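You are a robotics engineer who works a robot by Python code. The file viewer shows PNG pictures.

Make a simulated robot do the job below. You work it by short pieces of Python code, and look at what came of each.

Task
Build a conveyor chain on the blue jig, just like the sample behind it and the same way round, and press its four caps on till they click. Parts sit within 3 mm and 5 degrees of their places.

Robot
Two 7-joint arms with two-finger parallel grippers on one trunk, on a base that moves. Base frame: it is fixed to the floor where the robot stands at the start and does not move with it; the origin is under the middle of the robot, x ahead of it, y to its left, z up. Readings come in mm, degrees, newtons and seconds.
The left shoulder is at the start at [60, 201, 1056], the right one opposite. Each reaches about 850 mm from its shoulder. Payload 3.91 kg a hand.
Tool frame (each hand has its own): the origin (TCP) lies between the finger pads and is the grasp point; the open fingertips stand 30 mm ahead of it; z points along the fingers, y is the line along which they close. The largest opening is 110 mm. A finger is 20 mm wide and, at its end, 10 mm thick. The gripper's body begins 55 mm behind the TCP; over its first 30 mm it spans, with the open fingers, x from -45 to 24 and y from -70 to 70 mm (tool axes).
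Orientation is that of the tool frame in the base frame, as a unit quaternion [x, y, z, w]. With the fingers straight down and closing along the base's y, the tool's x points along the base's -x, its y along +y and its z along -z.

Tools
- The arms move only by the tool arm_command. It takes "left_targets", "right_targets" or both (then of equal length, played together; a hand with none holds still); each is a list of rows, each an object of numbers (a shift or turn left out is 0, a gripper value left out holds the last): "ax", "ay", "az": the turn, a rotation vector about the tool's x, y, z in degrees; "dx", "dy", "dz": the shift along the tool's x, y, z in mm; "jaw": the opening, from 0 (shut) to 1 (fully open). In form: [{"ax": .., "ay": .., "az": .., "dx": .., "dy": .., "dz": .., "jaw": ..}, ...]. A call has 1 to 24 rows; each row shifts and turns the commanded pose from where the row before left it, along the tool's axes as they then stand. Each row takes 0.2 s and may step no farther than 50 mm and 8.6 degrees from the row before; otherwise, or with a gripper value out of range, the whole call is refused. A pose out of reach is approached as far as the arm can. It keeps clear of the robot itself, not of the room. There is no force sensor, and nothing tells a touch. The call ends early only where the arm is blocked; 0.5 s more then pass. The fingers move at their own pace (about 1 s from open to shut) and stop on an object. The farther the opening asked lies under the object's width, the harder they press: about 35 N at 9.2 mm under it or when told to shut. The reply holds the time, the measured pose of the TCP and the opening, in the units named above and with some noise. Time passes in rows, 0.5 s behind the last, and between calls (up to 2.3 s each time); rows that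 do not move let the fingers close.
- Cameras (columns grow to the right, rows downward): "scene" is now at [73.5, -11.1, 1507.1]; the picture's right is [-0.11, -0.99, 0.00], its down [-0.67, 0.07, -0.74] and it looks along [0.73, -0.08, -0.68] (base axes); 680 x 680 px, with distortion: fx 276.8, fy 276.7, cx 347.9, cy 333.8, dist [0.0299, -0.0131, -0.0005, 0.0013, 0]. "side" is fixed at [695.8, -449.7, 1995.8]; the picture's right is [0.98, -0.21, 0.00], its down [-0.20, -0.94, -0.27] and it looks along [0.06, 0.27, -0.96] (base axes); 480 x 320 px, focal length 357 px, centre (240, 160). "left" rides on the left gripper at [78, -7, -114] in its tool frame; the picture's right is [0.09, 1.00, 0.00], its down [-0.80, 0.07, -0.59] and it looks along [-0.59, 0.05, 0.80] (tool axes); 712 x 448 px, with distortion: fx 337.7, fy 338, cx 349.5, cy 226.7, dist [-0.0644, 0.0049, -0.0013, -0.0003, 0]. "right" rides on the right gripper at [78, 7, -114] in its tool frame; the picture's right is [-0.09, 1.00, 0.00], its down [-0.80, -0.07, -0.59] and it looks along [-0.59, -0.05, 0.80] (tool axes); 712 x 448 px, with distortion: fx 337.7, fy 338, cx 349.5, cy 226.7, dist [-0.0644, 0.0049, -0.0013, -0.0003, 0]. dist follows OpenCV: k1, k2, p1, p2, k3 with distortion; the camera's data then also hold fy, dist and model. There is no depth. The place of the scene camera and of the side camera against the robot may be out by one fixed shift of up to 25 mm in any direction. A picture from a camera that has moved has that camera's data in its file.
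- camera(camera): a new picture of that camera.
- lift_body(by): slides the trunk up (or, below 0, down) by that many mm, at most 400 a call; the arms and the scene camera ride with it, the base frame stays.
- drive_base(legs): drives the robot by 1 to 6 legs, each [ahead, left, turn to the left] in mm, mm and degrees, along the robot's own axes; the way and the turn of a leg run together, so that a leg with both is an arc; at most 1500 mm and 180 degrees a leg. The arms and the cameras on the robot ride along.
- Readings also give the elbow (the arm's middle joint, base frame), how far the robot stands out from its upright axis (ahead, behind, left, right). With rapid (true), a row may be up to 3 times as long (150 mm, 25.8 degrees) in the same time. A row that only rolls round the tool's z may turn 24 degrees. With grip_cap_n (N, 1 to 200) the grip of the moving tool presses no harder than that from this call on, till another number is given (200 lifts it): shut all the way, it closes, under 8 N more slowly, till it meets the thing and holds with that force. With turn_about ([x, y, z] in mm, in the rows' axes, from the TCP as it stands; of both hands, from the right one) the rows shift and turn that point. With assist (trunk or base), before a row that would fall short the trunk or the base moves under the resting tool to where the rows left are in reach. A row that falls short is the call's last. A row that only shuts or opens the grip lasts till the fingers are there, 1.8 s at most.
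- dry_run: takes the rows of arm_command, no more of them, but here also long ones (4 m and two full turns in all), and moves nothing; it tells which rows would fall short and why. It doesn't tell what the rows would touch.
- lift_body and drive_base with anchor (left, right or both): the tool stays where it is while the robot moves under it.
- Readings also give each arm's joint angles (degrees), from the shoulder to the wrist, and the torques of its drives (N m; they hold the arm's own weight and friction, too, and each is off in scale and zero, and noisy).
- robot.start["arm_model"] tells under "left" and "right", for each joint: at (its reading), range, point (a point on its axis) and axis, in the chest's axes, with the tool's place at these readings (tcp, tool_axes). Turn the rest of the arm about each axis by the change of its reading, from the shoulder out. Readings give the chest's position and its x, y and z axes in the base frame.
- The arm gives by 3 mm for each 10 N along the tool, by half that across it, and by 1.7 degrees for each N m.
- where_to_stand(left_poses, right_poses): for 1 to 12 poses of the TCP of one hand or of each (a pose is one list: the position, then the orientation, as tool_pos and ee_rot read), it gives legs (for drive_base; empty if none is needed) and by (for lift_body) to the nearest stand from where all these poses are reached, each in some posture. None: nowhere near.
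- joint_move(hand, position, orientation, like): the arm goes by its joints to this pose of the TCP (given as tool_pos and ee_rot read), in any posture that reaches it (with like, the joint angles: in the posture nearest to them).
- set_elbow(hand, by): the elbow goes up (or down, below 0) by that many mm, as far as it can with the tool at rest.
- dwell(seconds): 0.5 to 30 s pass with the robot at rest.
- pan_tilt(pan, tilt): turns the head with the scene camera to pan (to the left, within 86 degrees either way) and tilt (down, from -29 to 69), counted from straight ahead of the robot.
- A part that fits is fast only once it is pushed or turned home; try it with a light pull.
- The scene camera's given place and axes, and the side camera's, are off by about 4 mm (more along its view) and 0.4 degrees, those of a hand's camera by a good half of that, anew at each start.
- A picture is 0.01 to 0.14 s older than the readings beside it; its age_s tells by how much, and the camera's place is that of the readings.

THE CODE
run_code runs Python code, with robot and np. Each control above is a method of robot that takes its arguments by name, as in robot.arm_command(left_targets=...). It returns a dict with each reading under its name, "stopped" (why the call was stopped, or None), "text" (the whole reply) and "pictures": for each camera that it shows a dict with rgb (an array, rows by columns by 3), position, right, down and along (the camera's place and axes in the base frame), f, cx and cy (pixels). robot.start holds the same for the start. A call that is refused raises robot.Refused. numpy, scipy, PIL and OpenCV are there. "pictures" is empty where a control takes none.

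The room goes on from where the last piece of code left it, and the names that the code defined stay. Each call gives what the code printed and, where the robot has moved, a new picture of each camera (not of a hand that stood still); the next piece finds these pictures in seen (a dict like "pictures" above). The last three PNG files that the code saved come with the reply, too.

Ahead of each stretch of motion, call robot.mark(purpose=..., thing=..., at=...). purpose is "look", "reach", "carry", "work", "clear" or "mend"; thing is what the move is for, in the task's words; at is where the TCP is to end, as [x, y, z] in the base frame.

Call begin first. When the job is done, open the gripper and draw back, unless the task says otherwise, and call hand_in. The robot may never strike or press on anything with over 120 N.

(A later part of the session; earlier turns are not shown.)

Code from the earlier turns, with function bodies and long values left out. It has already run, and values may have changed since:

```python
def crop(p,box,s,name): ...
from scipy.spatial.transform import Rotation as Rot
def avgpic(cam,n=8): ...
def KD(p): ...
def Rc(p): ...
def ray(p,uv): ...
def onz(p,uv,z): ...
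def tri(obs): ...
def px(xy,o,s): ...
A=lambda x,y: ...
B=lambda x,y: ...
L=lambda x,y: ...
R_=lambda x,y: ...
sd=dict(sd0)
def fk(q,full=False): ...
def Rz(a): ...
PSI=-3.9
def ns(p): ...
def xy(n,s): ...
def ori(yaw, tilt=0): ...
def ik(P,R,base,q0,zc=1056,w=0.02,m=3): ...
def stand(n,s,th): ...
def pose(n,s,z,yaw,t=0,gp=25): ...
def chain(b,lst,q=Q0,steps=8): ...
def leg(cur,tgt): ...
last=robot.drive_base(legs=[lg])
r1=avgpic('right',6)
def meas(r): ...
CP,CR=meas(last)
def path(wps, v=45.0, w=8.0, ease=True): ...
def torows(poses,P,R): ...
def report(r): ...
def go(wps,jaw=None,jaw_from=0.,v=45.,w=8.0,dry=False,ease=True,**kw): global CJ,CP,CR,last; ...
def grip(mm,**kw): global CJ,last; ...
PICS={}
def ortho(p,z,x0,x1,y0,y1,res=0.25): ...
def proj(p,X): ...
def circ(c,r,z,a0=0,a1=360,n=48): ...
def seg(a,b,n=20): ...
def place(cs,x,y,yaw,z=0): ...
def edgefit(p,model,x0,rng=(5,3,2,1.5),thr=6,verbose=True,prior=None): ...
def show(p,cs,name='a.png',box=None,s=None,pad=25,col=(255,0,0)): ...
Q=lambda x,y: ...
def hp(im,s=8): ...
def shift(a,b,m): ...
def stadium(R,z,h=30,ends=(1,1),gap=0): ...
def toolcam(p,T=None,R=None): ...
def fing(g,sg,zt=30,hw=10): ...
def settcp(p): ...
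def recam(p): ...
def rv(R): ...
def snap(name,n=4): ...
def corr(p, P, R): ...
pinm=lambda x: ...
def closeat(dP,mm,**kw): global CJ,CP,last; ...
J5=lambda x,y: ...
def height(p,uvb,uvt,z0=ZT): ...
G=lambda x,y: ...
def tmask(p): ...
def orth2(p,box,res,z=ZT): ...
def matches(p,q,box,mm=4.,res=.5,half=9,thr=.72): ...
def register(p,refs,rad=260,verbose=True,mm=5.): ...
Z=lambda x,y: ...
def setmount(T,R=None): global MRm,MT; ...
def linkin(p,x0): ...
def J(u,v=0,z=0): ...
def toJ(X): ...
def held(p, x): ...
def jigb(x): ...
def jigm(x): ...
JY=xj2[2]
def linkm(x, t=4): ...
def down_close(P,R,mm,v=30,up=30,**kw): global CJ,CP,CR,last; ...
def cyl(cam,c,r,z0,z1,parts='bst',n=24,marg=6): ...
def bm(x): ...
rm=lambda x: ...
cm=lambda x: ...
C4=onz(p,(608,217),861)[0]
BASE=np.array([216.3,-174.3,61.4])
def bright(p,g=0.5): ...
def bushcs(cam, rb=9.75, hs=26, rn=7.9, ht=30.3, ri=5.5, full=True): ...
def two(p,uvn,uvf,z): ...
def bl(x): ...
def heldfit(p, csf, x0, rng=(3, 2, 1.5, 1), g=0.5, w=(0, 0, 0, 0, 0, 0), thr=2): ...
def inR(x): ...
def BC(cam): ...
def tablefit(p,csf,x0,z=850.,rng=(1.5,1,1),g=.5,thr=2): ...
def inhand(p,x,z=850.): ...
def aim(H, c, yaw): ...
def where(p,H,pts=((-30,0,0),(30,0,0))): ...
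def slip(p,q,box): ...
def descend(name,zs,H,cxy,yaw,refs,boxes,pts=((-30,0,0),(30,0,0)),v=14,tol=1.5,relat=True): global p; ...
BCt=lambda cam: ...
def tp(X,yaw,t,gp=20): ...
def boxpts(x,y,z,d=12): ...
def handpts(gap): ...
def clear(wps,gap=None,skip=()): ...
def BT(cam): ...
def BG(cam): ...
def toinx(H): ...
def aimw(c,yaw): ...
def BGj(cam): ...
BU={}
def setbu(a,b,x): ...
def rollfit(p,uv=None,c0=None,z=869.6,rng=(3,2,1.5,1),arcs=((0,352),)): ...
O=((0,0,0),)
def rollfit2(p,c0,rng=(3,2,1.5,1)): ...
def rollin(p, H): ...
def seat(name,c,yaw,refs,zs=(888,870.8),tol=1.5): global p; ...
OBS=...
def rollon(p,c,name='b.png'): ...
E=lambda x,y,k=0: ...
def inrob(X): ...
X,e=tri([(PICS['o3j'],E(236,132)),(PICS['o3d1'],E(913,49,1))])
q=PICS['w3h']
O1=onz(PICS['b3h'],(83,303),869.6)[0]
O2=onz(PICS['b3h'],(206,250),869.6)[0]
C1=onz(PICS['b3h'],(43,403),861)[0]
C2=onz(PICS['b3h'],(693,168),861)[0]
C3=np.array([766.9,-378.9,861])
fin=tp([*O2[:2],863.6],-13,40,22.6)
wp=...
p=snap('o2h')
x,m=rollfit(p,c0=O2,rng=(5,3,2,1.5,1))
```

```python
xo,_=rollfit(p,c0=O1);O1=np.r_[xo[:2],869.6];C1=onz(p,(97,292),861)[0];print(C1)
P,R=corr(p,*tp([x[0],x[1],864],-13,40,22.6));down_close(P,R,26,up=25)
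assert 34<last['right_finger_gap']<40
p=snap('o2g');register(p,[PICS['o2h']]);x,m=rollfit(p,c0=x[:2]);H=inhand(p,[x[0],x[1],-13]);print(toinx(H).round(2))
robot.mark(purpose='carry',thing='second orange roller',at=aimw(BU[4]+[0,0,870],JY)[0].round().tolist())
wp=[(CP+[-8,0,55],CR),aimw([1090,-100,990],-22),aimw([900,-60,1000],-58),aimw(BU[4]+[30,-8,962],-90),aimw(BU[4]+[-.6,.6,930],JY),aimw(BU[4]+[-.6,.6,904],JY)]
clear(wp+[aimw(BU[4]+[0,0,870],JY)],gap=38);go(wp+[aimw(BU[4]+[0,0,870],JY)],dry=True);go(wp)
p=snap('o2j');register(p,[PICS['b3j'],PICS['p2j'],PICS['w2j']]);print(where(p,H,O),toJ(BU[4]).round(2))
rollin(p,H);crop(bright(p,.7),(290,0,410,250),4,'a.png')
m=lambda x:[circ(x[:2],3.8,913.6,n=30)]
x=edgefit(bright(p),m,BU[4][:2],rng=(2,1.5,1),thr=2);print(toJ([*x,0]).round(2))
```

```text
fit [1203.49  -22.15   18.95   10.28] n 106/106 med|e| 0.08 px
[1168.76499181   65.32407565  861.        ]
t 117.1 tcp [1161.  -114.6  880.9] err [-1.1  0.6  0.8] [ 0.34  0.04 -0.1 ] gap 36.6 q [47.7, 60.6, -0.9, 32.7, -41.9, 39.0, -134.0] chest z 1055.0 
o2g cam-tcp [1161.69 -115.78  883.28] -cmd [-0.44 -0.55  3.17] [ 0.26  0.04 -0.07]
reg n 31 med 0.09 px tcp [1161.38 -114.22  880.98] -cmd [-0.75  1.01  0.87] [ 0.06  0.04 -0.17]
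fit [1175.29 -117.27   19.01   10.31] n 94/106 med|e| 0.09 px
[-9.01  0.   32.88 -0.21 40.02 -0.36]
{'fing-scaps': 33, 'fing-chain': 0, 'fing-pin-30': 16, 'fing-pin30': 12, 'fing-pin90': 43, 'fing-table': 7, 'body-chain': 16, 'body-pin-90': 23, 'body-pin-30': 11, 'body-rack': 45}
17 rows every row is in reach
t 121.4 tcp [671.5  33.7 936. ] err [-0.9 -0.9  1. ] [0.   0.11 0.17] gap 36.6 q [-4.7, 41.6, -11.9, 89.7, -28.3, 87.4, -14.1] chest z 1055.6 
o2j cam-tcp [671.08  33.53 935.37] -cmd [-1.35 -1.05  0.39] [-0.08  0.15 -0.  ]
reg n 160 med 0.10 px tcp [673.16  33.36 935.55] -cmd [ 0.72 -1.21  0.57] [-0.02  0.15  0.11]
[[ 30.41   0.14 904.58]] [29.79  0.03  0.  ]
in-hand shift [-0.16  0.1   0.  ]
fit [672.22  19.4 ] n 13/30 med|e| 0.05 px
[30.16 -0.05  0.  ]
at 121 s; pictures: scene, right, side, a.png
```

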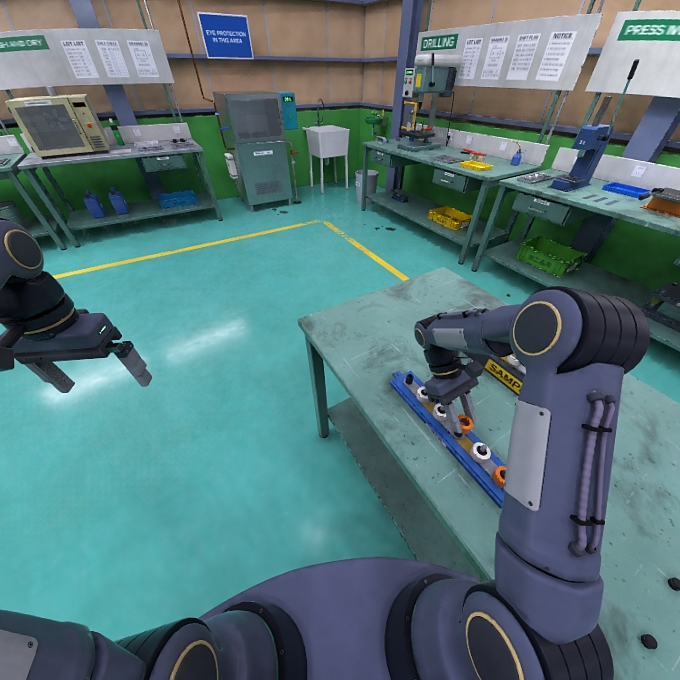

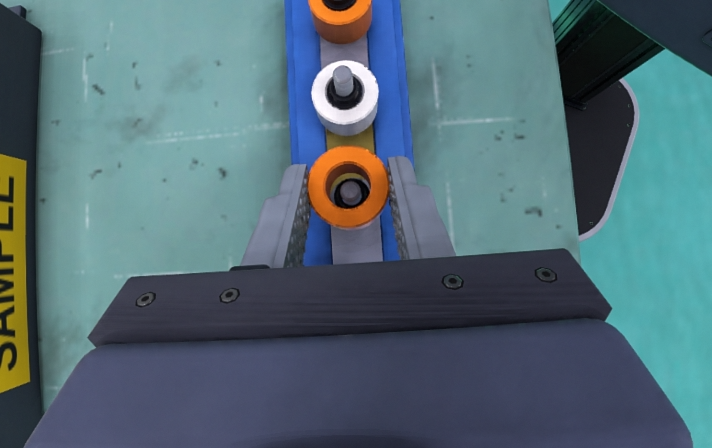

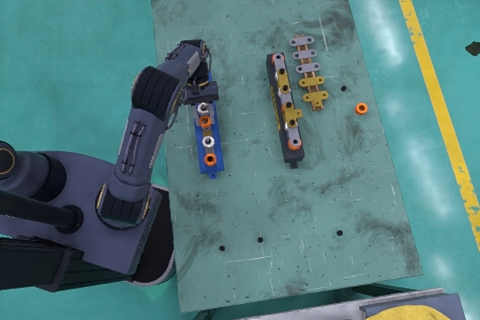

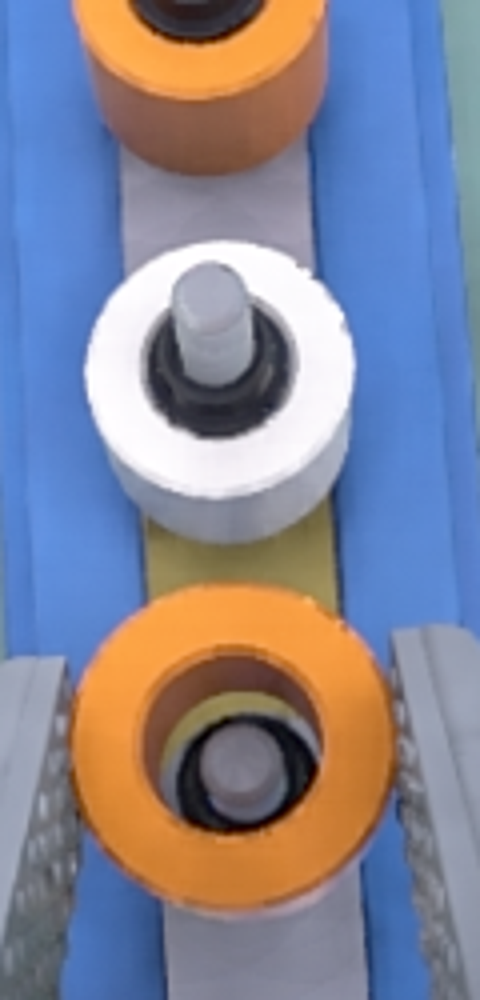

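```python
ok=seat('o2d',J(30.0,-0.1),JY,[PICS['b3m']],zs=(888,871.2))
assert ok
robot.mark(purpose='clear',thing='second orange roller',at=(CP+[20,0,110]).round().tolist());grip(56)
p=snap('o2m');register(p,[PICS['b3m'],PICS['o2d1']]);rollon(p,BU[4])
b2=stand(451,178,65.3);print(b2)
print(leg(BASE,b2))
for nm,a in [('O1',(1202,60,864,-27,40,22.6)),('J1',(664,242,884,-89.6,40,22.6)),('R1',(1049,348,864,-180,0,30)),('R5',(1049,119,864,-180,0,30)),('J12',(664,212,893,-90,0,30)),('J34',(665,93,893,-90,0,30)),('J56',(666,-27,893,-90,0,30)),('C1',(1161,145,856,-30,25,25))]:
    q,e,el=ik(*pose(*a),b2,np.array([40,30,0,90,-20,50,-70.]));print(nm,q.round(),round(e,1),ns(el).round(),el[2].round())
```

```text
t 122.5 tcp [673.1  34.7 918.8] err [ 0.9 -0.3  0.4] [-0.03  0.44  0.3 ] gap 36.6 q [-3.9, 43.5, -11.9, 89.8, -28.4, 85.2, -13.6] chest z 1055.6 
o2d0 cam-tcp [671.93  33.3  919.05] -cmd [-0.23 -1.7   0.65] [-0.07  0.37  0.19]
reg n 114 med 0.10 px tcp [673.7   33.69 918.48] -cmd [ 1.53 -1.31  0.07] [-0.09  0.33  0.22]
[ 30.09   0.64 887.52]
in-hand shift [-0.21  0.08  0.  ]
t 123.5 tcp [671.5  34.2 904.2] err [-0.7 -0.8  2.1] [-0.04  0.23  0.2 ] gap 36.6 q [-3.3, 45.3, -12.0, 90.0, -28.5, 83.2, -13.1] chest z 1055.7 
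o2d1 cam-tcp [671.89  33.37 904.27] -cmd [-0.28 -1.63  2.17] [-0.08  0.26  0.16]
reg n 111 med 0.10 px tcp [673.4   33.61 903.07] -cmd [ 1.23 -1.38  0.96] [-0.05  0.27  0.23]
[ 30.16   0.38 872.1 ]
in-hand shift [-0.35  0.02  0.  ]
t 124.3 tcp [671.3  34.7 903.5] err [-0.9 -0.3  1.4] [-0.01  0.26  0.28] gap 55.7 q [-3.4, 45.4, -12.0, 90.0, -28.5, 83.2, -12.9] chest z 1055.6 
o2m cam-tcp [671.52  34.18 903.78] -cmd [-0.64 -0.81  1.67] [-0.12  0.3   0.3 ]
reg n 121 med 0.09 px tcp [672.84  33.8  902.41] -cmd [ 0.67 -1.19  0.31] [-0.12  0.22  0.22]
fit [672.54  19.54 890.57] n 75/80 med|e| 0.14 px
roller [ 29.99   0.25 890.57]
[256.86624196 190.45099046  61.4       ]
[339.66388962858593, 138.98685949616015, 0.0]
O1 [  69.   57.    1.   33.  -35.   37. -139.] 0.0 [776. 137.] 1139.0
J1 [ 13.  25.  -8. 125. -45.  67.  -7.] 0.0 [631. 246.] 1334.0
R1 [ 44.  56. -10.  33.  -5.  77.  17.] 0.0 [759. 257.] 1170.0
R5 [ 65.  46. -11.  44.   2.  71.  -6.] 0.0 [756. 151.] 1200.0
J12 [ 46.  -8.  -3. 139. -23.  35. -57.] 0.0 [513. 112.] 1382.0
J34 [ 54. -12. -28. 137. -14.  34. -97.] 0.0 [491. 114.] 1386.0
J56 [  75.   -0.  -37.  124.   11.   38. -144.] 0.0 [554. 128.] 1374.0
C1 [  63.   56.    2.   31.  -29.   55. -138.] 0.0 [777. 169.] 1146.0
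at 124 s; pictures: scene, right, side, b.png
```

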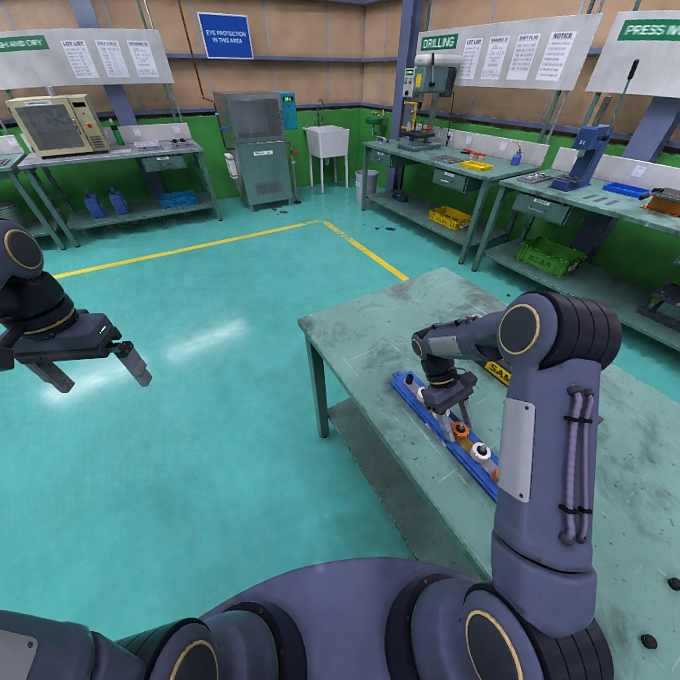

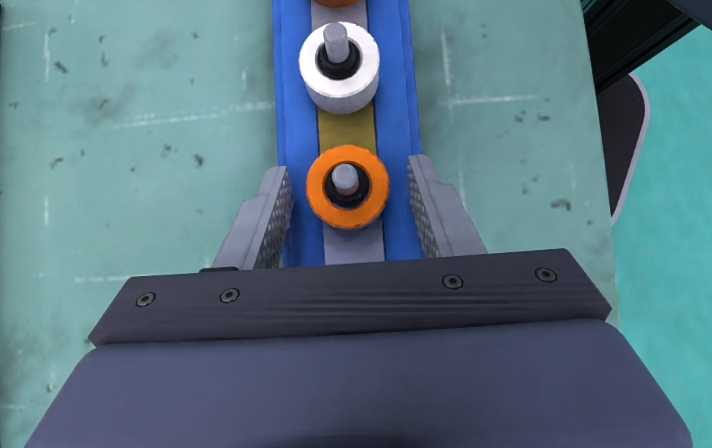

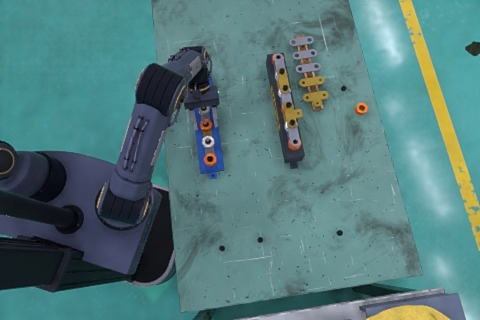

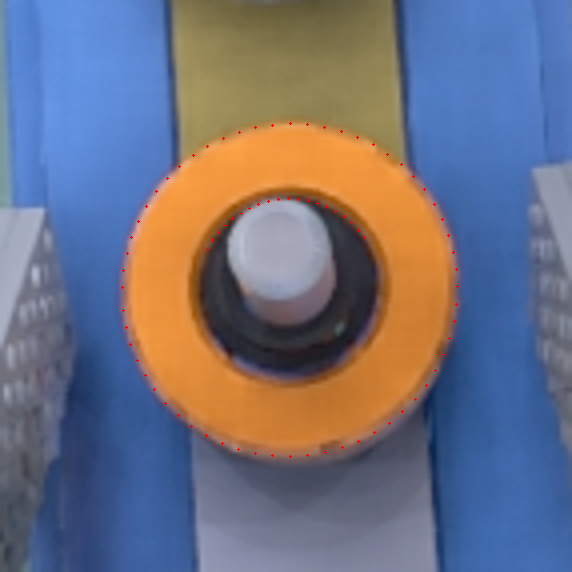

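```python
wp=[(CP+[0,0,55],CR),tp([790,-170,1000],-62,38,22.6)]
clear(wp);go(wp)
def drive(tgt):
    global CP,CR,BASE,last
    P0,R0=meas(last);l0_=last
    lg=leg(BASE,tgt);last=robot.drive_base(legs=[lg]);print(lg,last['stopped'],last['robot x, y, heading'],last['chest position'],last['chest axes'][0])
    P1,R1=meas(last);dyaw=rv(R1@R0.T)[2];print('dyaw',dyaw,last['robot x, y, heading'][2]-l0_['robot x, y, heading'][2])
    CP=CP+(P1-P0)*[1,1,0];CR=Rz(dyaw)@CR;BASE=np.array(last['robot x, y, heading']);report(last)
fin=tp([*O1[:2],864],-31,40,22.6)
robot.mark(purpose='reach',thing='third orange roller',at=fin[0].round().tolist())
drive(np.array([*b2[:2],BASE[2]]))
p=snap('mv1');register(p,[PICS['b1j'],PICS['p1j'],r1],mm=10.)
wp=[tp([1020,70,1010],-42,39,22.6),tp([1175,-8,965],-31,40,22.6),tp([*O1[:2],915],-31,40,22.6)]
clear(wp+[fin]);go(wp+[fin],dry=True)
```

```text
{'fing-chain': 8, 'fing-pin-30': 25, 'fing-pin30': 21, 'fing-table': 29, 'body-chain': 24, 'body-pin-90': 26, 'body-pin-30': 17}
t 126.7 tcp [ 783.2 -157.9 1019.3] err [-0.3 -0.2  1.5] [0.05 0.3  0.22] gap 55.7 q [6.6, 8.6, -19.1, 110.9, -56.8, 71.9, -53.7] chest z 1055.3 
[339.66388962858593, 138.98685949616015, 0.0] stopped in leg 1: the robot was blocked; the commanded pose is now the measured one [230.4, -49.9, 61.5] [230.9, -46.8, 1055.2] [0.4777, 0.8785, -0.0013]
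dyaw 0.11237674498103732 0.10000000000000142
t 131.6 tcp [ 796.5  -33.1 1019.9] err [-0.3 -0.2  2.1] [-0.04  0.22  0.22] gap 55.7 q [6.6, 8.6, -19.0, 111.1, -56.8, 71.9, -53.6] chest z 1055.2 STOP stopped in leg 1: the robot was blocked; the commanded pose is now the measured one
mv1 cam-tcp [ 796.19  -33.65 1019.1 ] -cmd [-0.58 -0.74  1.29] [0.1  0.21 0.01]
reg n 38 med 0.10 px tcp [ 796.59  -33.51 1018.74] -cmd [-0.18 -0.6   0.93] [0.1  0.13 0.11]
{'fing-scaps': 28, 'fing-table': 2, 'body-rack': 28, 'body-table': 45}
14 rows right hand would fall short: row 12 (row 12: joint 4 at its end (1 is at the shoulder); short by 21.0 mm and 0.0 degrees; no clear posture reaches the last pose from here; it does with the base 100.0 mm ahead and 0.0 to the left; it does with the tool turned by [3.0, -27.0, 14.0] degrees about the base axes; with assist the robot looks for a place from which the rows are in reach)
at 132 s; pictures: scene, right, left, side
```

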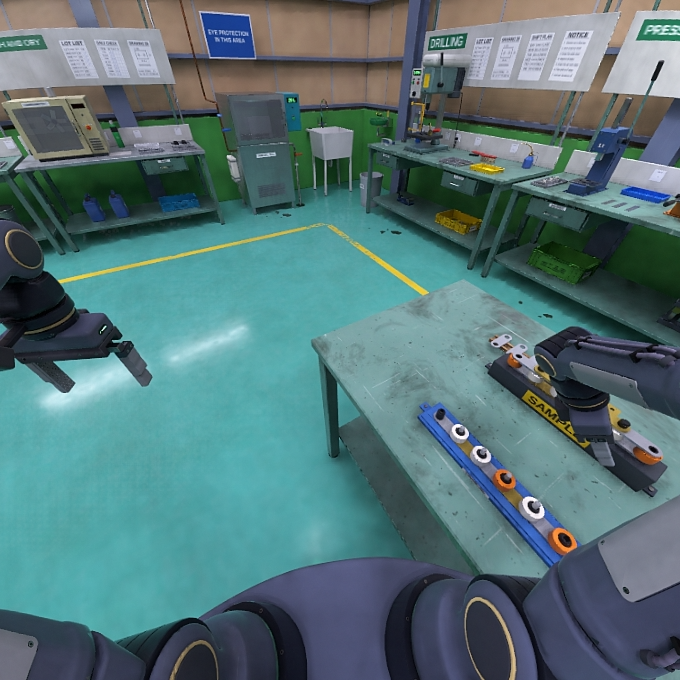

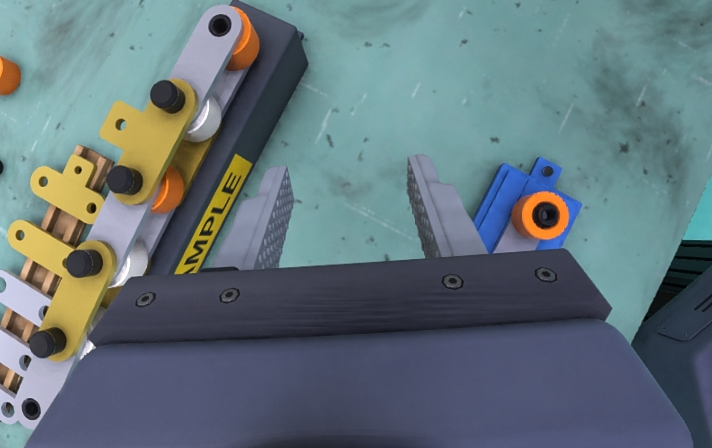

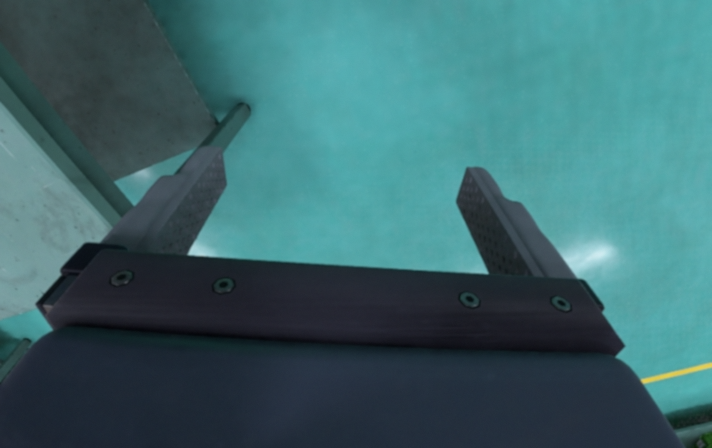

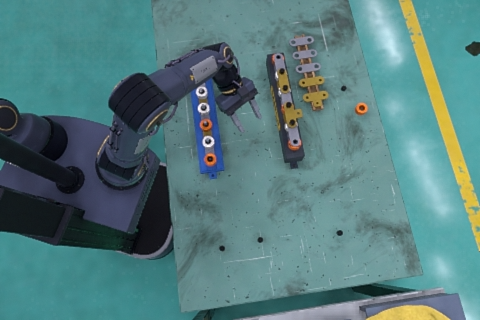

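```python
print(ns(BASE),BASE[2]-PSI)
def qpose(P,R): return [*map(float,P),*map(float,Rot.from_matrix(R).as_quat())]
def after(legs):
    b=BASE.copy()
    for a,l,t in legs: b[:2]+=(Rz(b[2])@[a,l,0])[:2];b[2]+=t
    return b
res=set()
for n_ in (1040,1060,1080,1100,1120):
  for s_ in (0,150,300):
    r=robot.where_to_stand(right_poses=[qpose(*pose(n_,s_,864,-180,0,30))])
    if r['legs'] is not None:
        b=after(r['legs']);sh=ns(b[:2]+(Rz(b[2])@[60,-201,0])[:2]);print(n_,s_,r['legs'],r['by'],'centre',ns(b).round(),'th',round(b[2]-PSI),'shoulder',sh.round())
    else: print(n_,s_,None)
```

```text
[233.26042085 -34.11372254] 65.4
1040 0 [] 0.0 centre [233. -34.] th 65 shoulder [441. -63.]
1040 150 [[75.0, 0.0, 0.0], [0.0, 0.0, 15.0]] -100.0 centre [264.  34.] th 80 shoulder [473.  60.]
1040 300 [[225.0, 75.0, 0.0], [0.0, 0.0, 15.0]] -100.0 centre [259. 202.] th 80 shoulder [467. 227.]
1060 0 [[75.0, 0.0, 0.0], [0.0, 0.0, 15.0]] -100.0 centre [264.  34.] th 80 shoulder [473.  60.]
1060 150 [[75.0, 0.0, 0.0], [0.0, 0.0, 15.0]] -100.0 centre [264.  34.] th 80 shoulder [473.  60.]
1060 300 [[225.0, 75.0, 0.0], [0.0, 0.0, 15.0]] -100.0 centre [259. 202.] th 80 shoulder [467. 227.]
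1080 0 None
1080 150 None
1080 300 [[1200.0, -150.0, 0.0], [0.0, 0.0, -60.0]] 0.0 centre [869. 995.] th 5 shoulder [948. 800.]
1100 0 None
1100 150 None
1100 300 [[1200.0, -150.0, 0.0], [0.0, 0.0, -60.0]] 0.0 centre [869. 995.] th 5 shoulder [948. 800.]
1120 0 [[750.0, -1125.0, 0.0], [0.0, 0.0, -60.0]] 0.0 centre [1568.  179.] th 5 shoulder [1647.  -15.]
1120 150 [[900.0, -1050.0, 0.0], [0.0, 0.0, -60.0]] 0.0 centre [1563.  347.] th 5 shoulder [1641.  153.]
1120 300 [[1200.0, -150.0, 0.0], [0.0, 0.0, -60.0]] 0.0 centre [869. 995.] th 5 shoulder [948. 800.]
at 132 s; pictures: scene, side
```

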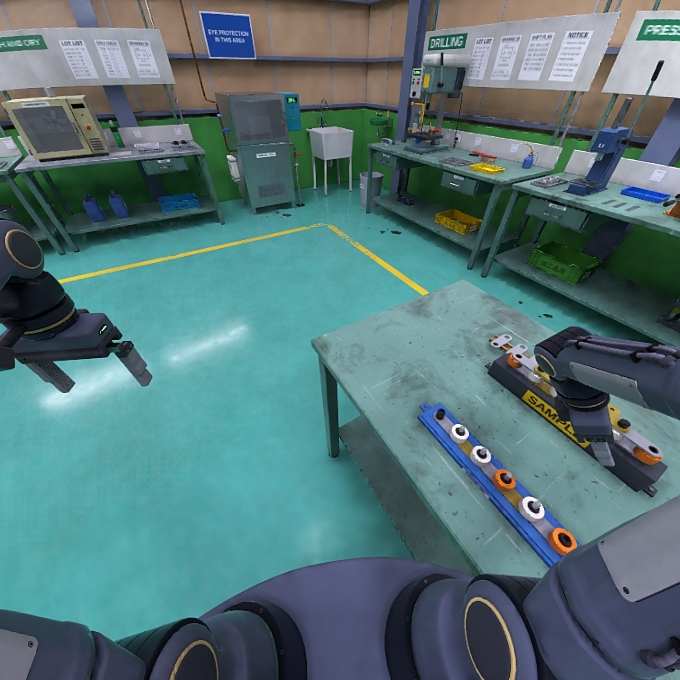

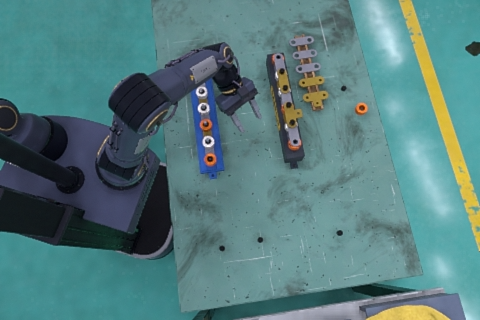

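```python
b2=stand(456,185,85);print(b2,ns(b2))
q=np.array([40,30,0,90,-20,50,-70.])
for nm,a in [('O1',(1202,60,864,-27,38,22.6)),('J1',(664,242,884,-89.6,38,22.6)),('R1',(1049,348,864,-180,0,30)),('R5',(1049,119,864,-180,0,30)),('J12',(664,212,893,-90,0,30)),('J34',(665,93,893,-90,0,30)),('J45',(665,33,893,-90,0,30)),('J56',(666,-27,893,-90,0,30)),('J56b',(666,-27,893,-270,0,30)),('C1',(1161,145,856,-30,25,25))]:
    qq,e,el=ik(*pose(*a),b2,q);print(nm,qq.round(),round(e,1),ns(el).round(),el[2].round())
mid=np.r_[xy(226,40),b2[2]]
def sweep(cur,legs):
    b=np.array(cur,float);o=[]
    for a,l,t in legs:
        for i in range(20):
            b[2]+=t/40;b[:2]+=(Rz(b[2])@[a/20,l/20,0])[:2];b[2]+=t/40;th=np.radians(b[2]-PSI)
            o.append(522-ns(b)[0]-178*np.cos(th)-236*np.sin(th))
    print(b.round(1),np.round(o[::3]))
legs=[leg(BASE,mid),leg(mid,b2)];print(legs);sweep(BASE,legs)
```

```text
[259.66430372 125.37581474  81.1       ] [250.53552112 142.74662241]
O1 [  92.   55.    5.   33.  -27.   38. -144.] 0.0 [781. 145.] 1141.0
J1 [ 28.  17. -12. 128. -42.  63. -10.] 0.0 [618. 255.] 1345.0
R1 [ 64.  50. -12.  37.   2.  75.  15.] 0.0 [758. 271.] 1181.0
R5 [ 86.  44. -12.  46.  10.  70. -10.] 0.0 [760. 172.] 1204.0
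J12 [ 56. -13. -16. 140. -17.  34. -65.] 0.0 [507. 137.] 1387.0
J34 [  57.  -15.  -48.  137.  -10.   34. -103.] 0.0 [497. 133.] 1388.0
J45 [  37.  -22.  -75.  132.  -23.   37. -104.] 0.0 [482.  78.] 1376.0
J56 [ 100.    5.  -37.  124.   27.   41. -160.] 0.0 [597. 166.] 1363.0
J56b [  88.    6.  -50.  124. -151.  -42. -163.] 0.0 [604. 172.] 1360.0
C1 [  85.   53.    4.   35.  -23.   53. -139.] 0.0 [779. 179.] 1157.0
[[70.14174152306707, 26.078551500930327, 19.599999999999994], [104.49405205526448, -15.487197862691062, 0.0]]
[259.7 125.4  81.1] [ 1.  4.  9. 16. 23. 32. 42. 43. 39. 36. 32. 28. 25. 21.]
at 132 s; pictures: none, as the robot has not moved
```

```python
def drive(legs):
    global CP,CR,BASE,last
    last=robot.drive_base(legs=legs);print(last['stopped'],last['robot x, y, heading'],last['chest position'],last['time'])
    CP,R1=meas(last);d=rv(R1@CR.T)[2];CR=Rz(d)@CR;BASE=np.array(last['robot x, y, heading']);report(last)
robot.mark(purpose='reach',thing='third orange roller',at=fin[0].round().tolist())
drive(legs)
p=snap('mv2');register(p,[PICS['b1j'],PICS['p1j'],PICS['w1j'],r1],mm=10.);print(ns(BASE),np.degrees(np.arctan2(CR[1,0],CR[0,0])))
```

```text
None [257.3, 124.2, 80.7] [260.4, 126.9, 1055.6] 134.4
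t 134.4 tcp [ 787.4  329.  1018.8] err [0. 0. 0.] [0.01 0.19 0.  ] gap 55.7 q [6.6, 8.6, -19.0, 111.1, -56.8, 71.9, -53.6] chest z 1055.6 
mv2 cam-tcp [ 788.45  327.83 1019.4 ] -cmd [ 1.05 -1.17  0.6 ] [ 0.01  0.25 -0.04]
reg n 182 med 0.07 px tcp [ 788.53  326.16 1018.83] -cmd [ 1.13 -2.84  0.03] [-0.03  0.2  -0.07]
[248.25666584 141.41272172] -42.31832310220182
at 134 s; pictures: scene, right, left, side
```

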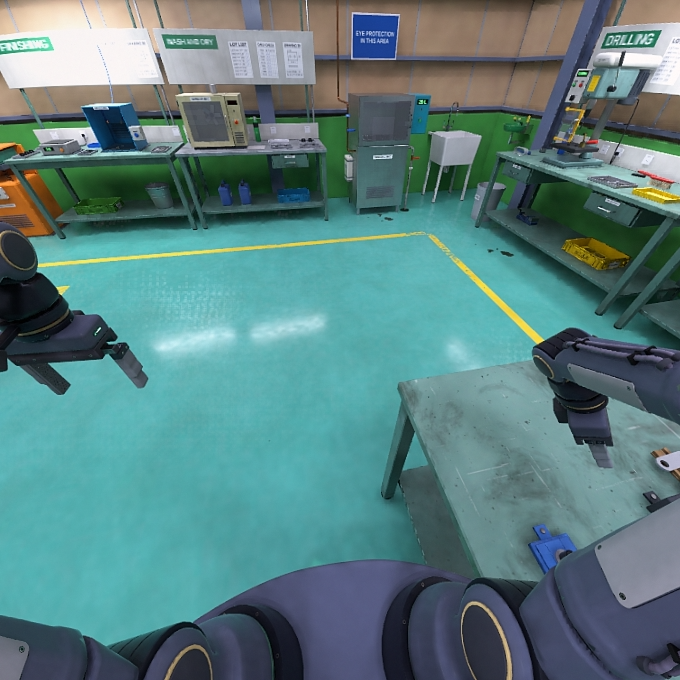

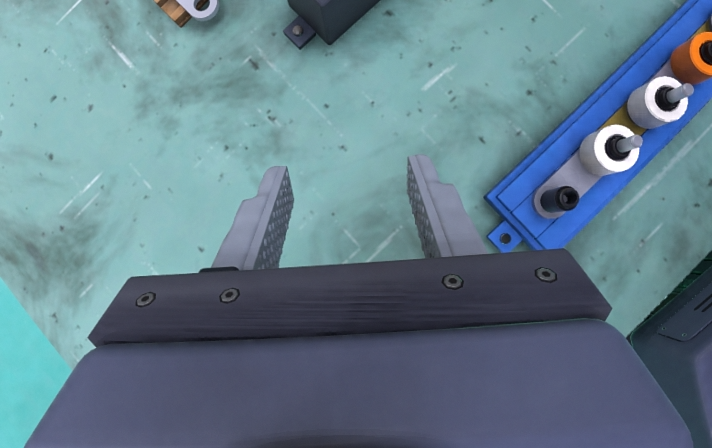

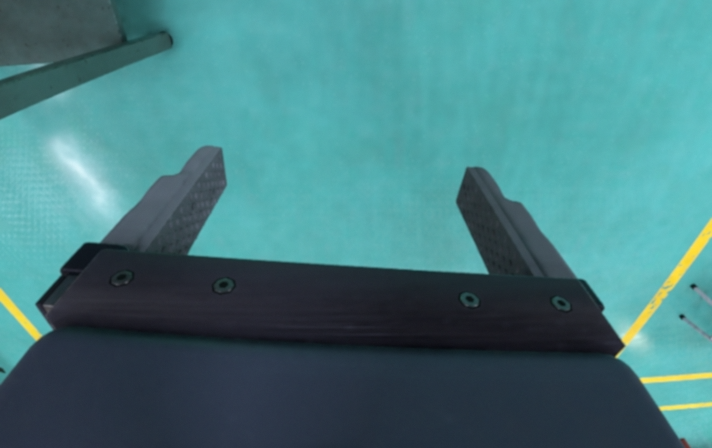

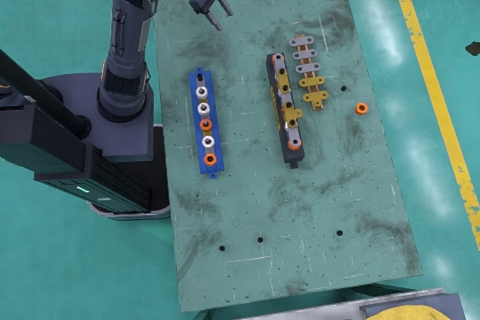

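```python
fin=tp([*O1[:2],864],-31,39,22.6)
wp=[tp([960,170,1012],-38,38,22.6),tp([1160,15,975],-31,39,22.6),tp([*O1[:2],915],-31,39,22.6)]
clear(wp+[fin]);go(wp+[fin],dry=True)
go(wp);print(last['right_elbow'])
p=snap('o1h');register(p,[PICS['o2h'],PICS['w3h'],PICS['b3h']],mm=7.)
x,m=rollfit(p,c0=O1,rng=(5,3,2,1.5,1));show(p,m(x),'b.png',pad=10,s=5)
```

```text
{'fing-scaps': 31, 'fing-table': 2, 'body-rack': 30}
15 rows every row is in reach
t 138.1 tcp [1191.6  -15.6  932.1] err [ 0.3 -0.8 -0.5] [-0.21  0.23 -0.24] gap 55.7 q [86.3, 51.0, -13.2, 33.0, -6.7, 40.7, -151.6] chest z 1054.8 
[783.8, 118.4, 1164.6]
o1h cam-tcp [1192.54  -16.81  932.45] -cmd [ 1.24 -1.98 -0.11] [-0.25  0.29 -0.33]
reg n 69 med 0.16 px tcp [1191.44  -16.33  932.31] -cmd [ 0.14 -1.5  -0.25] [-0.21  0.29 -0.33]
fit [1203.45  -22.26   19.01   10.34] n 102/106 med|e| 0.11 px
at 138 s; pictures: scene, right, side, b.png
```

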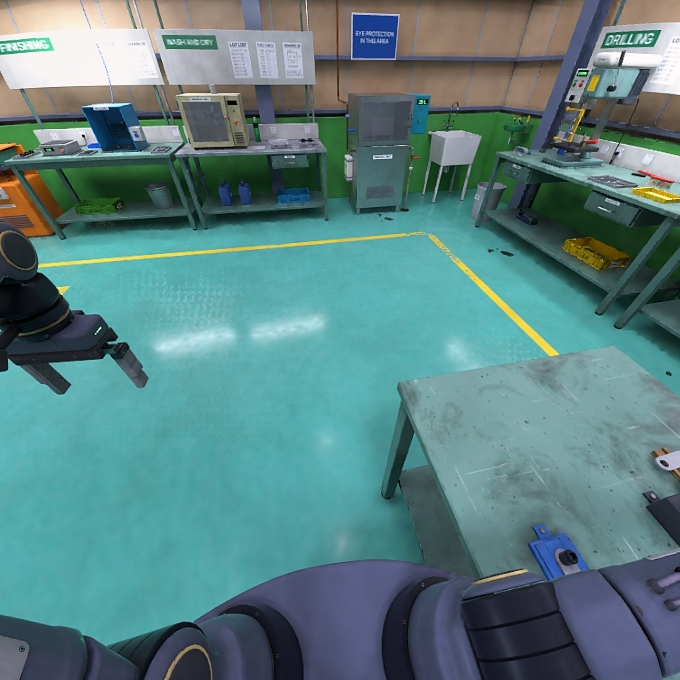

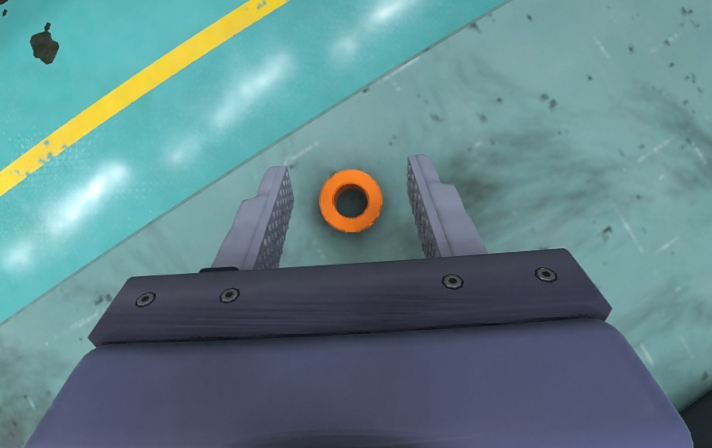

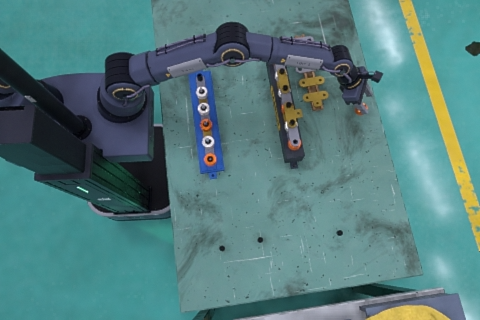

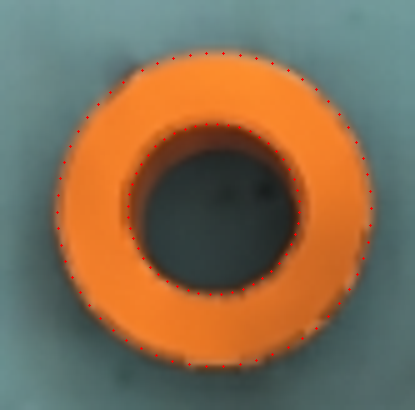

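```python
P,R=corr(p,*tp([x[0],x[1],864],-31,39,22.6));down_close(P,R,26,up=25)
assert 34<last['right_finger_gap']<40
p=snap('o1g');register(p,[PICS['o1h']]);x,m=rollfit(p,c0=x[:2]);H=inhand(p,[x[0],x[1],-31]);print(toinx(H).round(2))
robot.mark(purpose='carry',thing='third orange roller',at=aimw(BU[1]+[0,0,870],JY)[0].round().tolist())
wp=[(CP+[-8,4,55],CR),aimw([1110,30,990],-38),aimw([900,140,1000],-66),aimw(BU[1]+[30,-5,955],-90),aimw(BU[1]+[-.6,1.5,925],JY),aimw(BU[1]+[-.6,1.5,904],JY)]
clear(wp+[aimw(BU[1]+[0,0,870],JY)],gap=38);go(wp+[aimw(BU[1]+[0,0,870],JY)],dry=True);go(wp)
p=snap('o1j');register(p,[PICS['mv2'],PICS['b1j'],PICS['w1j']]);print(where(p,H,O),toJ(BU[1]).round(2))
rollin(p,H);crop(bright(p,.7),(290,0,410,250),4,'a.png')
m=lambda x:[circ(x[:2],9.83,892.9,JY-120,JY+100,30),circ(x[:2],5.27,897.9,n=30)]
x=edgefit(bright(p),m,BU[1][:2],rng=(1.5,1),thr=2);print(toJ([*x,0]).round(2))
```

```text
t 139.8 tcp [1191.1  -13.9  882. ] err [-0.  -0.5  0.2] [-0.16  0.26 -0.07] gap 36.3 q [86.1, 54.7, -13.4, 35.4, -7.2, 34.4, -149.9] chest z 1054.8 
o1g cam-tcp [1190.37  -14.87  880.56] -cmd [-0.75 -1.44 -1.25] [-0.2   0.11 -0.15]
reg n 33 med 0.07 px tcp [1190.55  -14.09  881.49] -cmd [-0.57 -0.66 -0.32] [-0.17  0.14 -0.16]
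fit [1203.88  -21.91   19.11   10.39] n 98/106 med|e| 0.09 px
[-7.87 -0.06 34.19 -0.22 39.11 -0.25]
{'fing-scaps': 32, 'fing-chain': 0, 'fing-pin-90': 45, 'fing-table': 9, 'body-rack': 35}
18 rows every row is in reach
t 144.4 tcp [685.7 215.5 936.5] err [ 2.  -0.7  1. ] [-0.17  0.15 -0.23] gap 36.3 q [7.8, 13.0, -31.9, 125.5, -37.1, 68.3, -16.9] chest z 1055.0 
o1j cam-tcp [685.32 214.33 938.59] -cmd [ 1.61 -1.84  3.1 ] [-0.19  0.05 -0.18]
reg n 170 med 0.10 px tcp [686.88 214.01 936.4 ] -cmd [ 3.17 -2.16  0.91] [-0.1   0.14 -0.16]
[[-149.47    2.83  904.94]] [-150.04    0.33    0.  ]
in-hand shift [-0.16  0.06  0.  ]
fit [683.45 198.48] n 48/60 med|e| 0.24 px
[-149.27    0.3     0.  ]
at 144 s; pictures: scene, right, side, a.png
```

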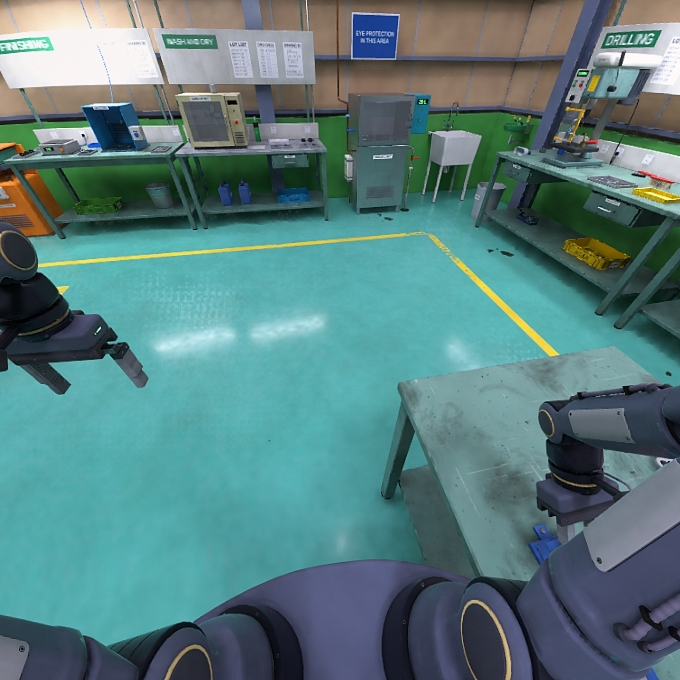

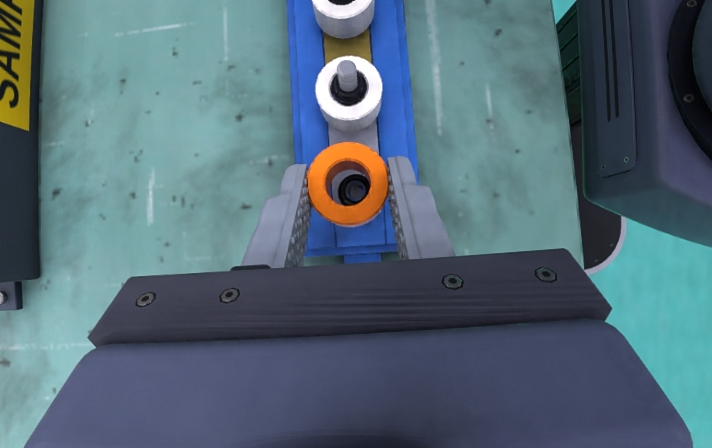

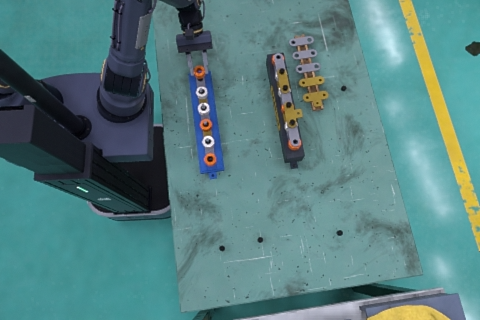

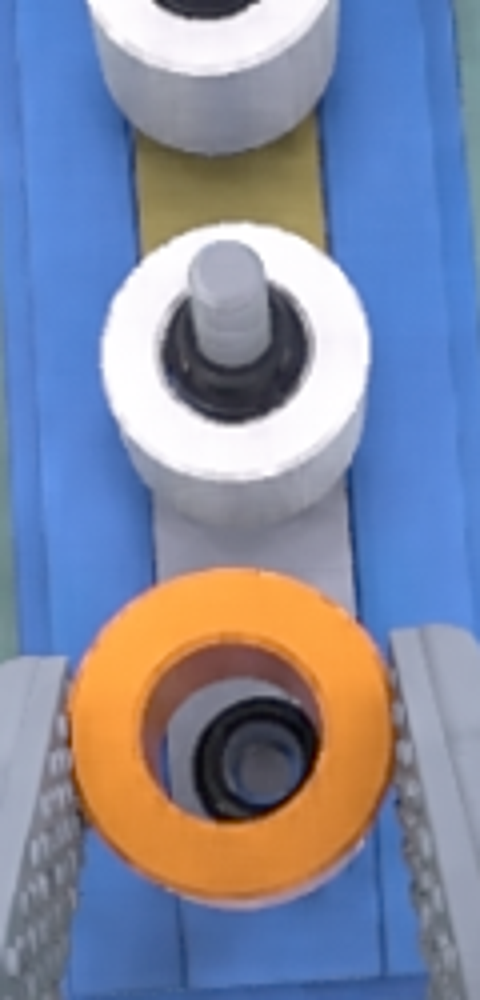

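```python
P,R=corr(p,*aim(H,J(-149.5,0.2,899.5),JY));go([(P,R)],v=14)
p=snap('o1k');register(p,[PICS['o1j'],PICS['w1j']]);print(where(p,H,O))
ok=seat('o1d',J(-149.5,0.2),JY,[PICS['o1j']],zs=(886,871.3))
assert ok
robot.mark(purpose='clear',thing='third orange roller',at=CP.round().tolist());grip(54)
p=snap('o1m');register(p,[PICS['o1j'],PICS['o1d1']]);rollon(p,BU[1])
sdn=avgpic('side',6);crop(sdn,(285,25,335,115),10,'a.png')
```

```text
t 144.8 tcp [681.7 215.1 931.7] err [ 0.7 -1.2  1.6] [-0.35  0.21 -0.36] gap 36.3 q [7.9, 13.9, -31.8, 126.1, -37.0, 67.0, -16.1] chest z 1055.0 
o1k cam-tcp [682.57 214.31 931.51] -cmd [ 1.6  -1.99  1.44] [-0.39  0.13 -0.35]
reg n 134 med 0.09 px tcp [683.92 213.9  930.93] -cmd [ 2.95 -2.41  0.85] [-0.33  0.22 -0.36]
[[-149.11   -0.1   899.5 ]]
t 145.4 tcp [682.2 216.4 919. ] err [ 1.  -0.2  2.4] [-0.4   0.12 -0.08] gap 36.3 q [8.9, 16.4, -31.9, 126.7, -37.3, 63.6, -15.7] chest z 1055.0 
o1d0 cam-tcp [683.28 215.19 918.55] -cmd [ 2.09 -1.36  1.91] [-0.28  0.12 -0.07]
reg n 137 med 0.08 px tcp [683.86 214.16 917.56] -cmd [ 2.66 -2.39  0.91] [-0.38  0.26 -0.04]
[-149.47   -0.01  886.08]
in-hand shift [-0.18  0.04  0.  ]
t 146.2 tcp [682.1 215.9 903.4] err [ 0.9 -0.7  1.5] [-0.4   0.12 -0.08] gap 36.3 q [10.0, 19.5, -31.8, 126.8, -37.1, 60.3, -15.1] chest z 1055.1 
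o1d1 cam-tcp [681.49 214.64 904.15] -cmd [ 0.3  -1.91  2.27] [-0.25  0.11 -0.1 ]
reg n 123 med 0.10 px tcp [683.41 214.11 903.1 ] -cmd [ 2.21 -2.44  1.22] [-0.29  0.23 -0.05]
[-149.45   -0.46  871.59]
in-hand shift [-0.19  0.    0.  ]
t 147.0 tcp [681.4 216.5 902.7] err [ 0.2 -0.1  0.8] [-0.4   0.12 -0.08] gap 54.6 q [10.1, 19.6, -31.8, 126.8, -37.1, 60.2, -15.1] chest z 1055.0 
o1m cam-tcp [681.39 214.8  903.65] -cmd [ 0.2  -1.75  1.78] [-0.27  0.12 -0.09]
reg n 125 med 0.11 px tcp [683.24 214.33 902.49] -cmd [ 2.05 -2.22  0.61] [-0.3   0.2  -0.03]
fit [682.65 198.88 890.55] n 62/80 med|e| 0.12 px
roller [-149.63   -0.53  890.55]
at 147 s; pictures: scene, right, side, b.png, a.png
```

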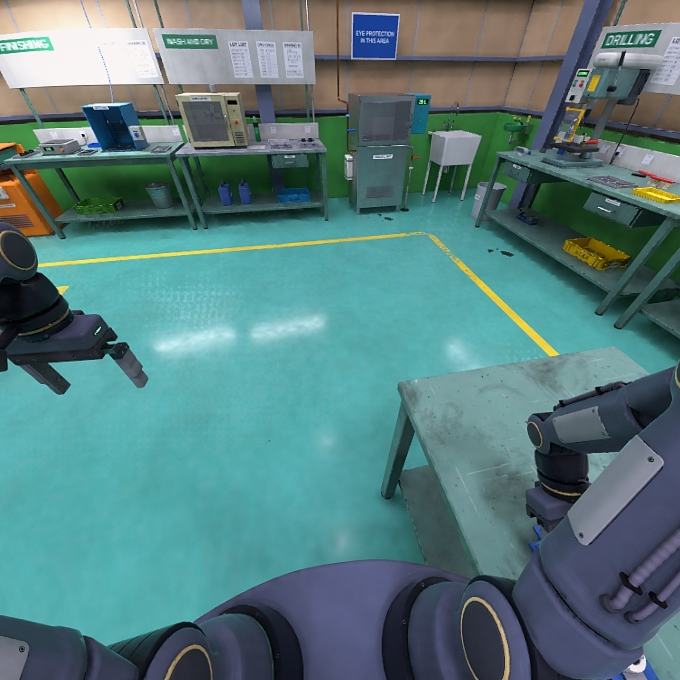

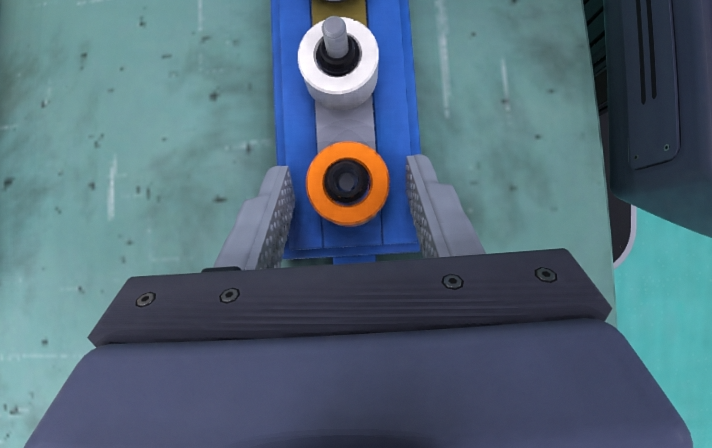

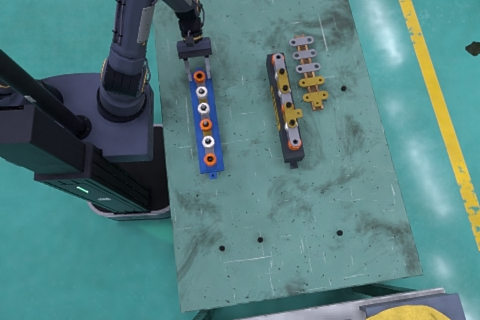

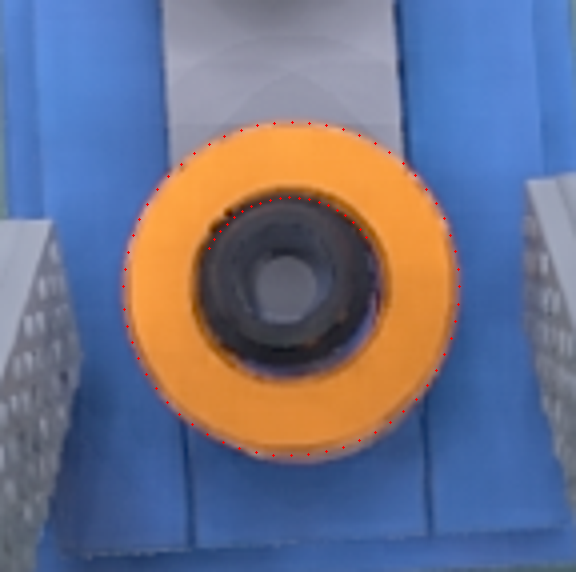

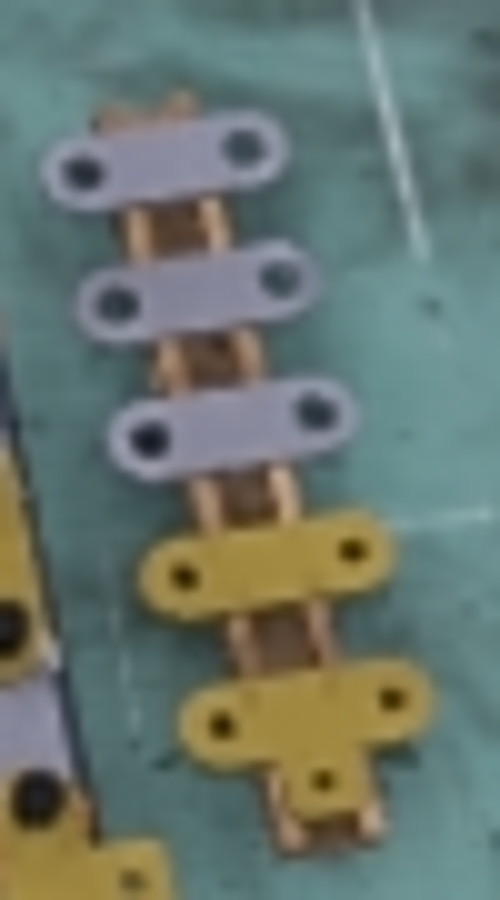

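```python
K_=lambda x,y:px((x,y),(285,25),10)
sdo=dict(sdn,position=sd['position'])
hs=[((84,173),(244,149)),((118,303),(281,280)),((150,440),(317,413)),((184,577),(353,550)),((221,724),(392,699))]
RK=[onz(sdo,[K_(*a),K_(*b)],868) for a,b in hs]
dl=(J(-83.85,383.4,868)-RK[3].mean(0));print(dl)
RKP=[]
for a in RK:
    a=a+dl;d=a[0]-a[1];RKP.append([*a.mean(0)[:2],np.degrees(np.arctan2(d[1],d[0]))%360-360]);print(np.round(RKP[-1],1),toJ(a.mean(0)).round(1),np.linalg.norm(d).round(1))
c=RKP[0];R=ori(c[2])
wp=[(CP+[0,0,50],CR),([830,260,1000],ori(-135,15)),([1000,275,990],ori(-178)),([c[0],c[1],932],R)]
clear(wp+[([c[0],c[1],894],R)],gap=42);go(wp+[([c[0],c[1],894],R)],dry=True)
robot.mark(purpose='reach',thing='first grey top plate',at=[round(c[0]),round(c[1]),894])
go(wp,jaw=42,jaw_from=1)
p=snap('g1h');register(p,[PICS['mv2'],PICS['w3h'],PICS['o1h'],PICS['o2h']],mm=7.);crop(p,(200,0,500,270),4,'a.png')
```

```text
[4.52449433 5.66019842 0.        ]
[1066.6  273.9 -182.2] [-247.7  378.2  868. ] 59.2
[1065.6  219.3 -182.8] [-193.3  380.5  868. ] 59.5
[1063.7  164.4 -181.7] [-138.3  381.9  868. ] 60.6
[1061.9  109.9 -181.9] [-83.8 383.4 868. ] 60.5
[1060.1   52.5 -182.8] [-26.4 385.1 868. ] 60.3
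{'fing-schain': 38, 'fing-chain': 0, 'fing-rack': 0, 'fing-table': 14}
17 rows every row is in reach
t 151.2 tcp [1068.2  272.9  931.5] err [ 1.6 -1.  -0.5] [-0.11  0.35 -0.13] gap 42.3 q [55.4, 49.5, -38.6, 36.2, 24.4, 80.8, 5.7] chest z 1055.3 
g1h cam-tcp [1067.14  269.81  931.46] -cmd [ 0.53 -4.04 -0.54] [-0.1   0.42 -0.03]
reg n 70 med 0.15 px tcp [1068.71  269.68  931.08] -cmd [ 2.11 -4.17 -0.92] [-0.07  0.34 -0.09]
at 151 s; pictures: scene, right, side, a.png
```

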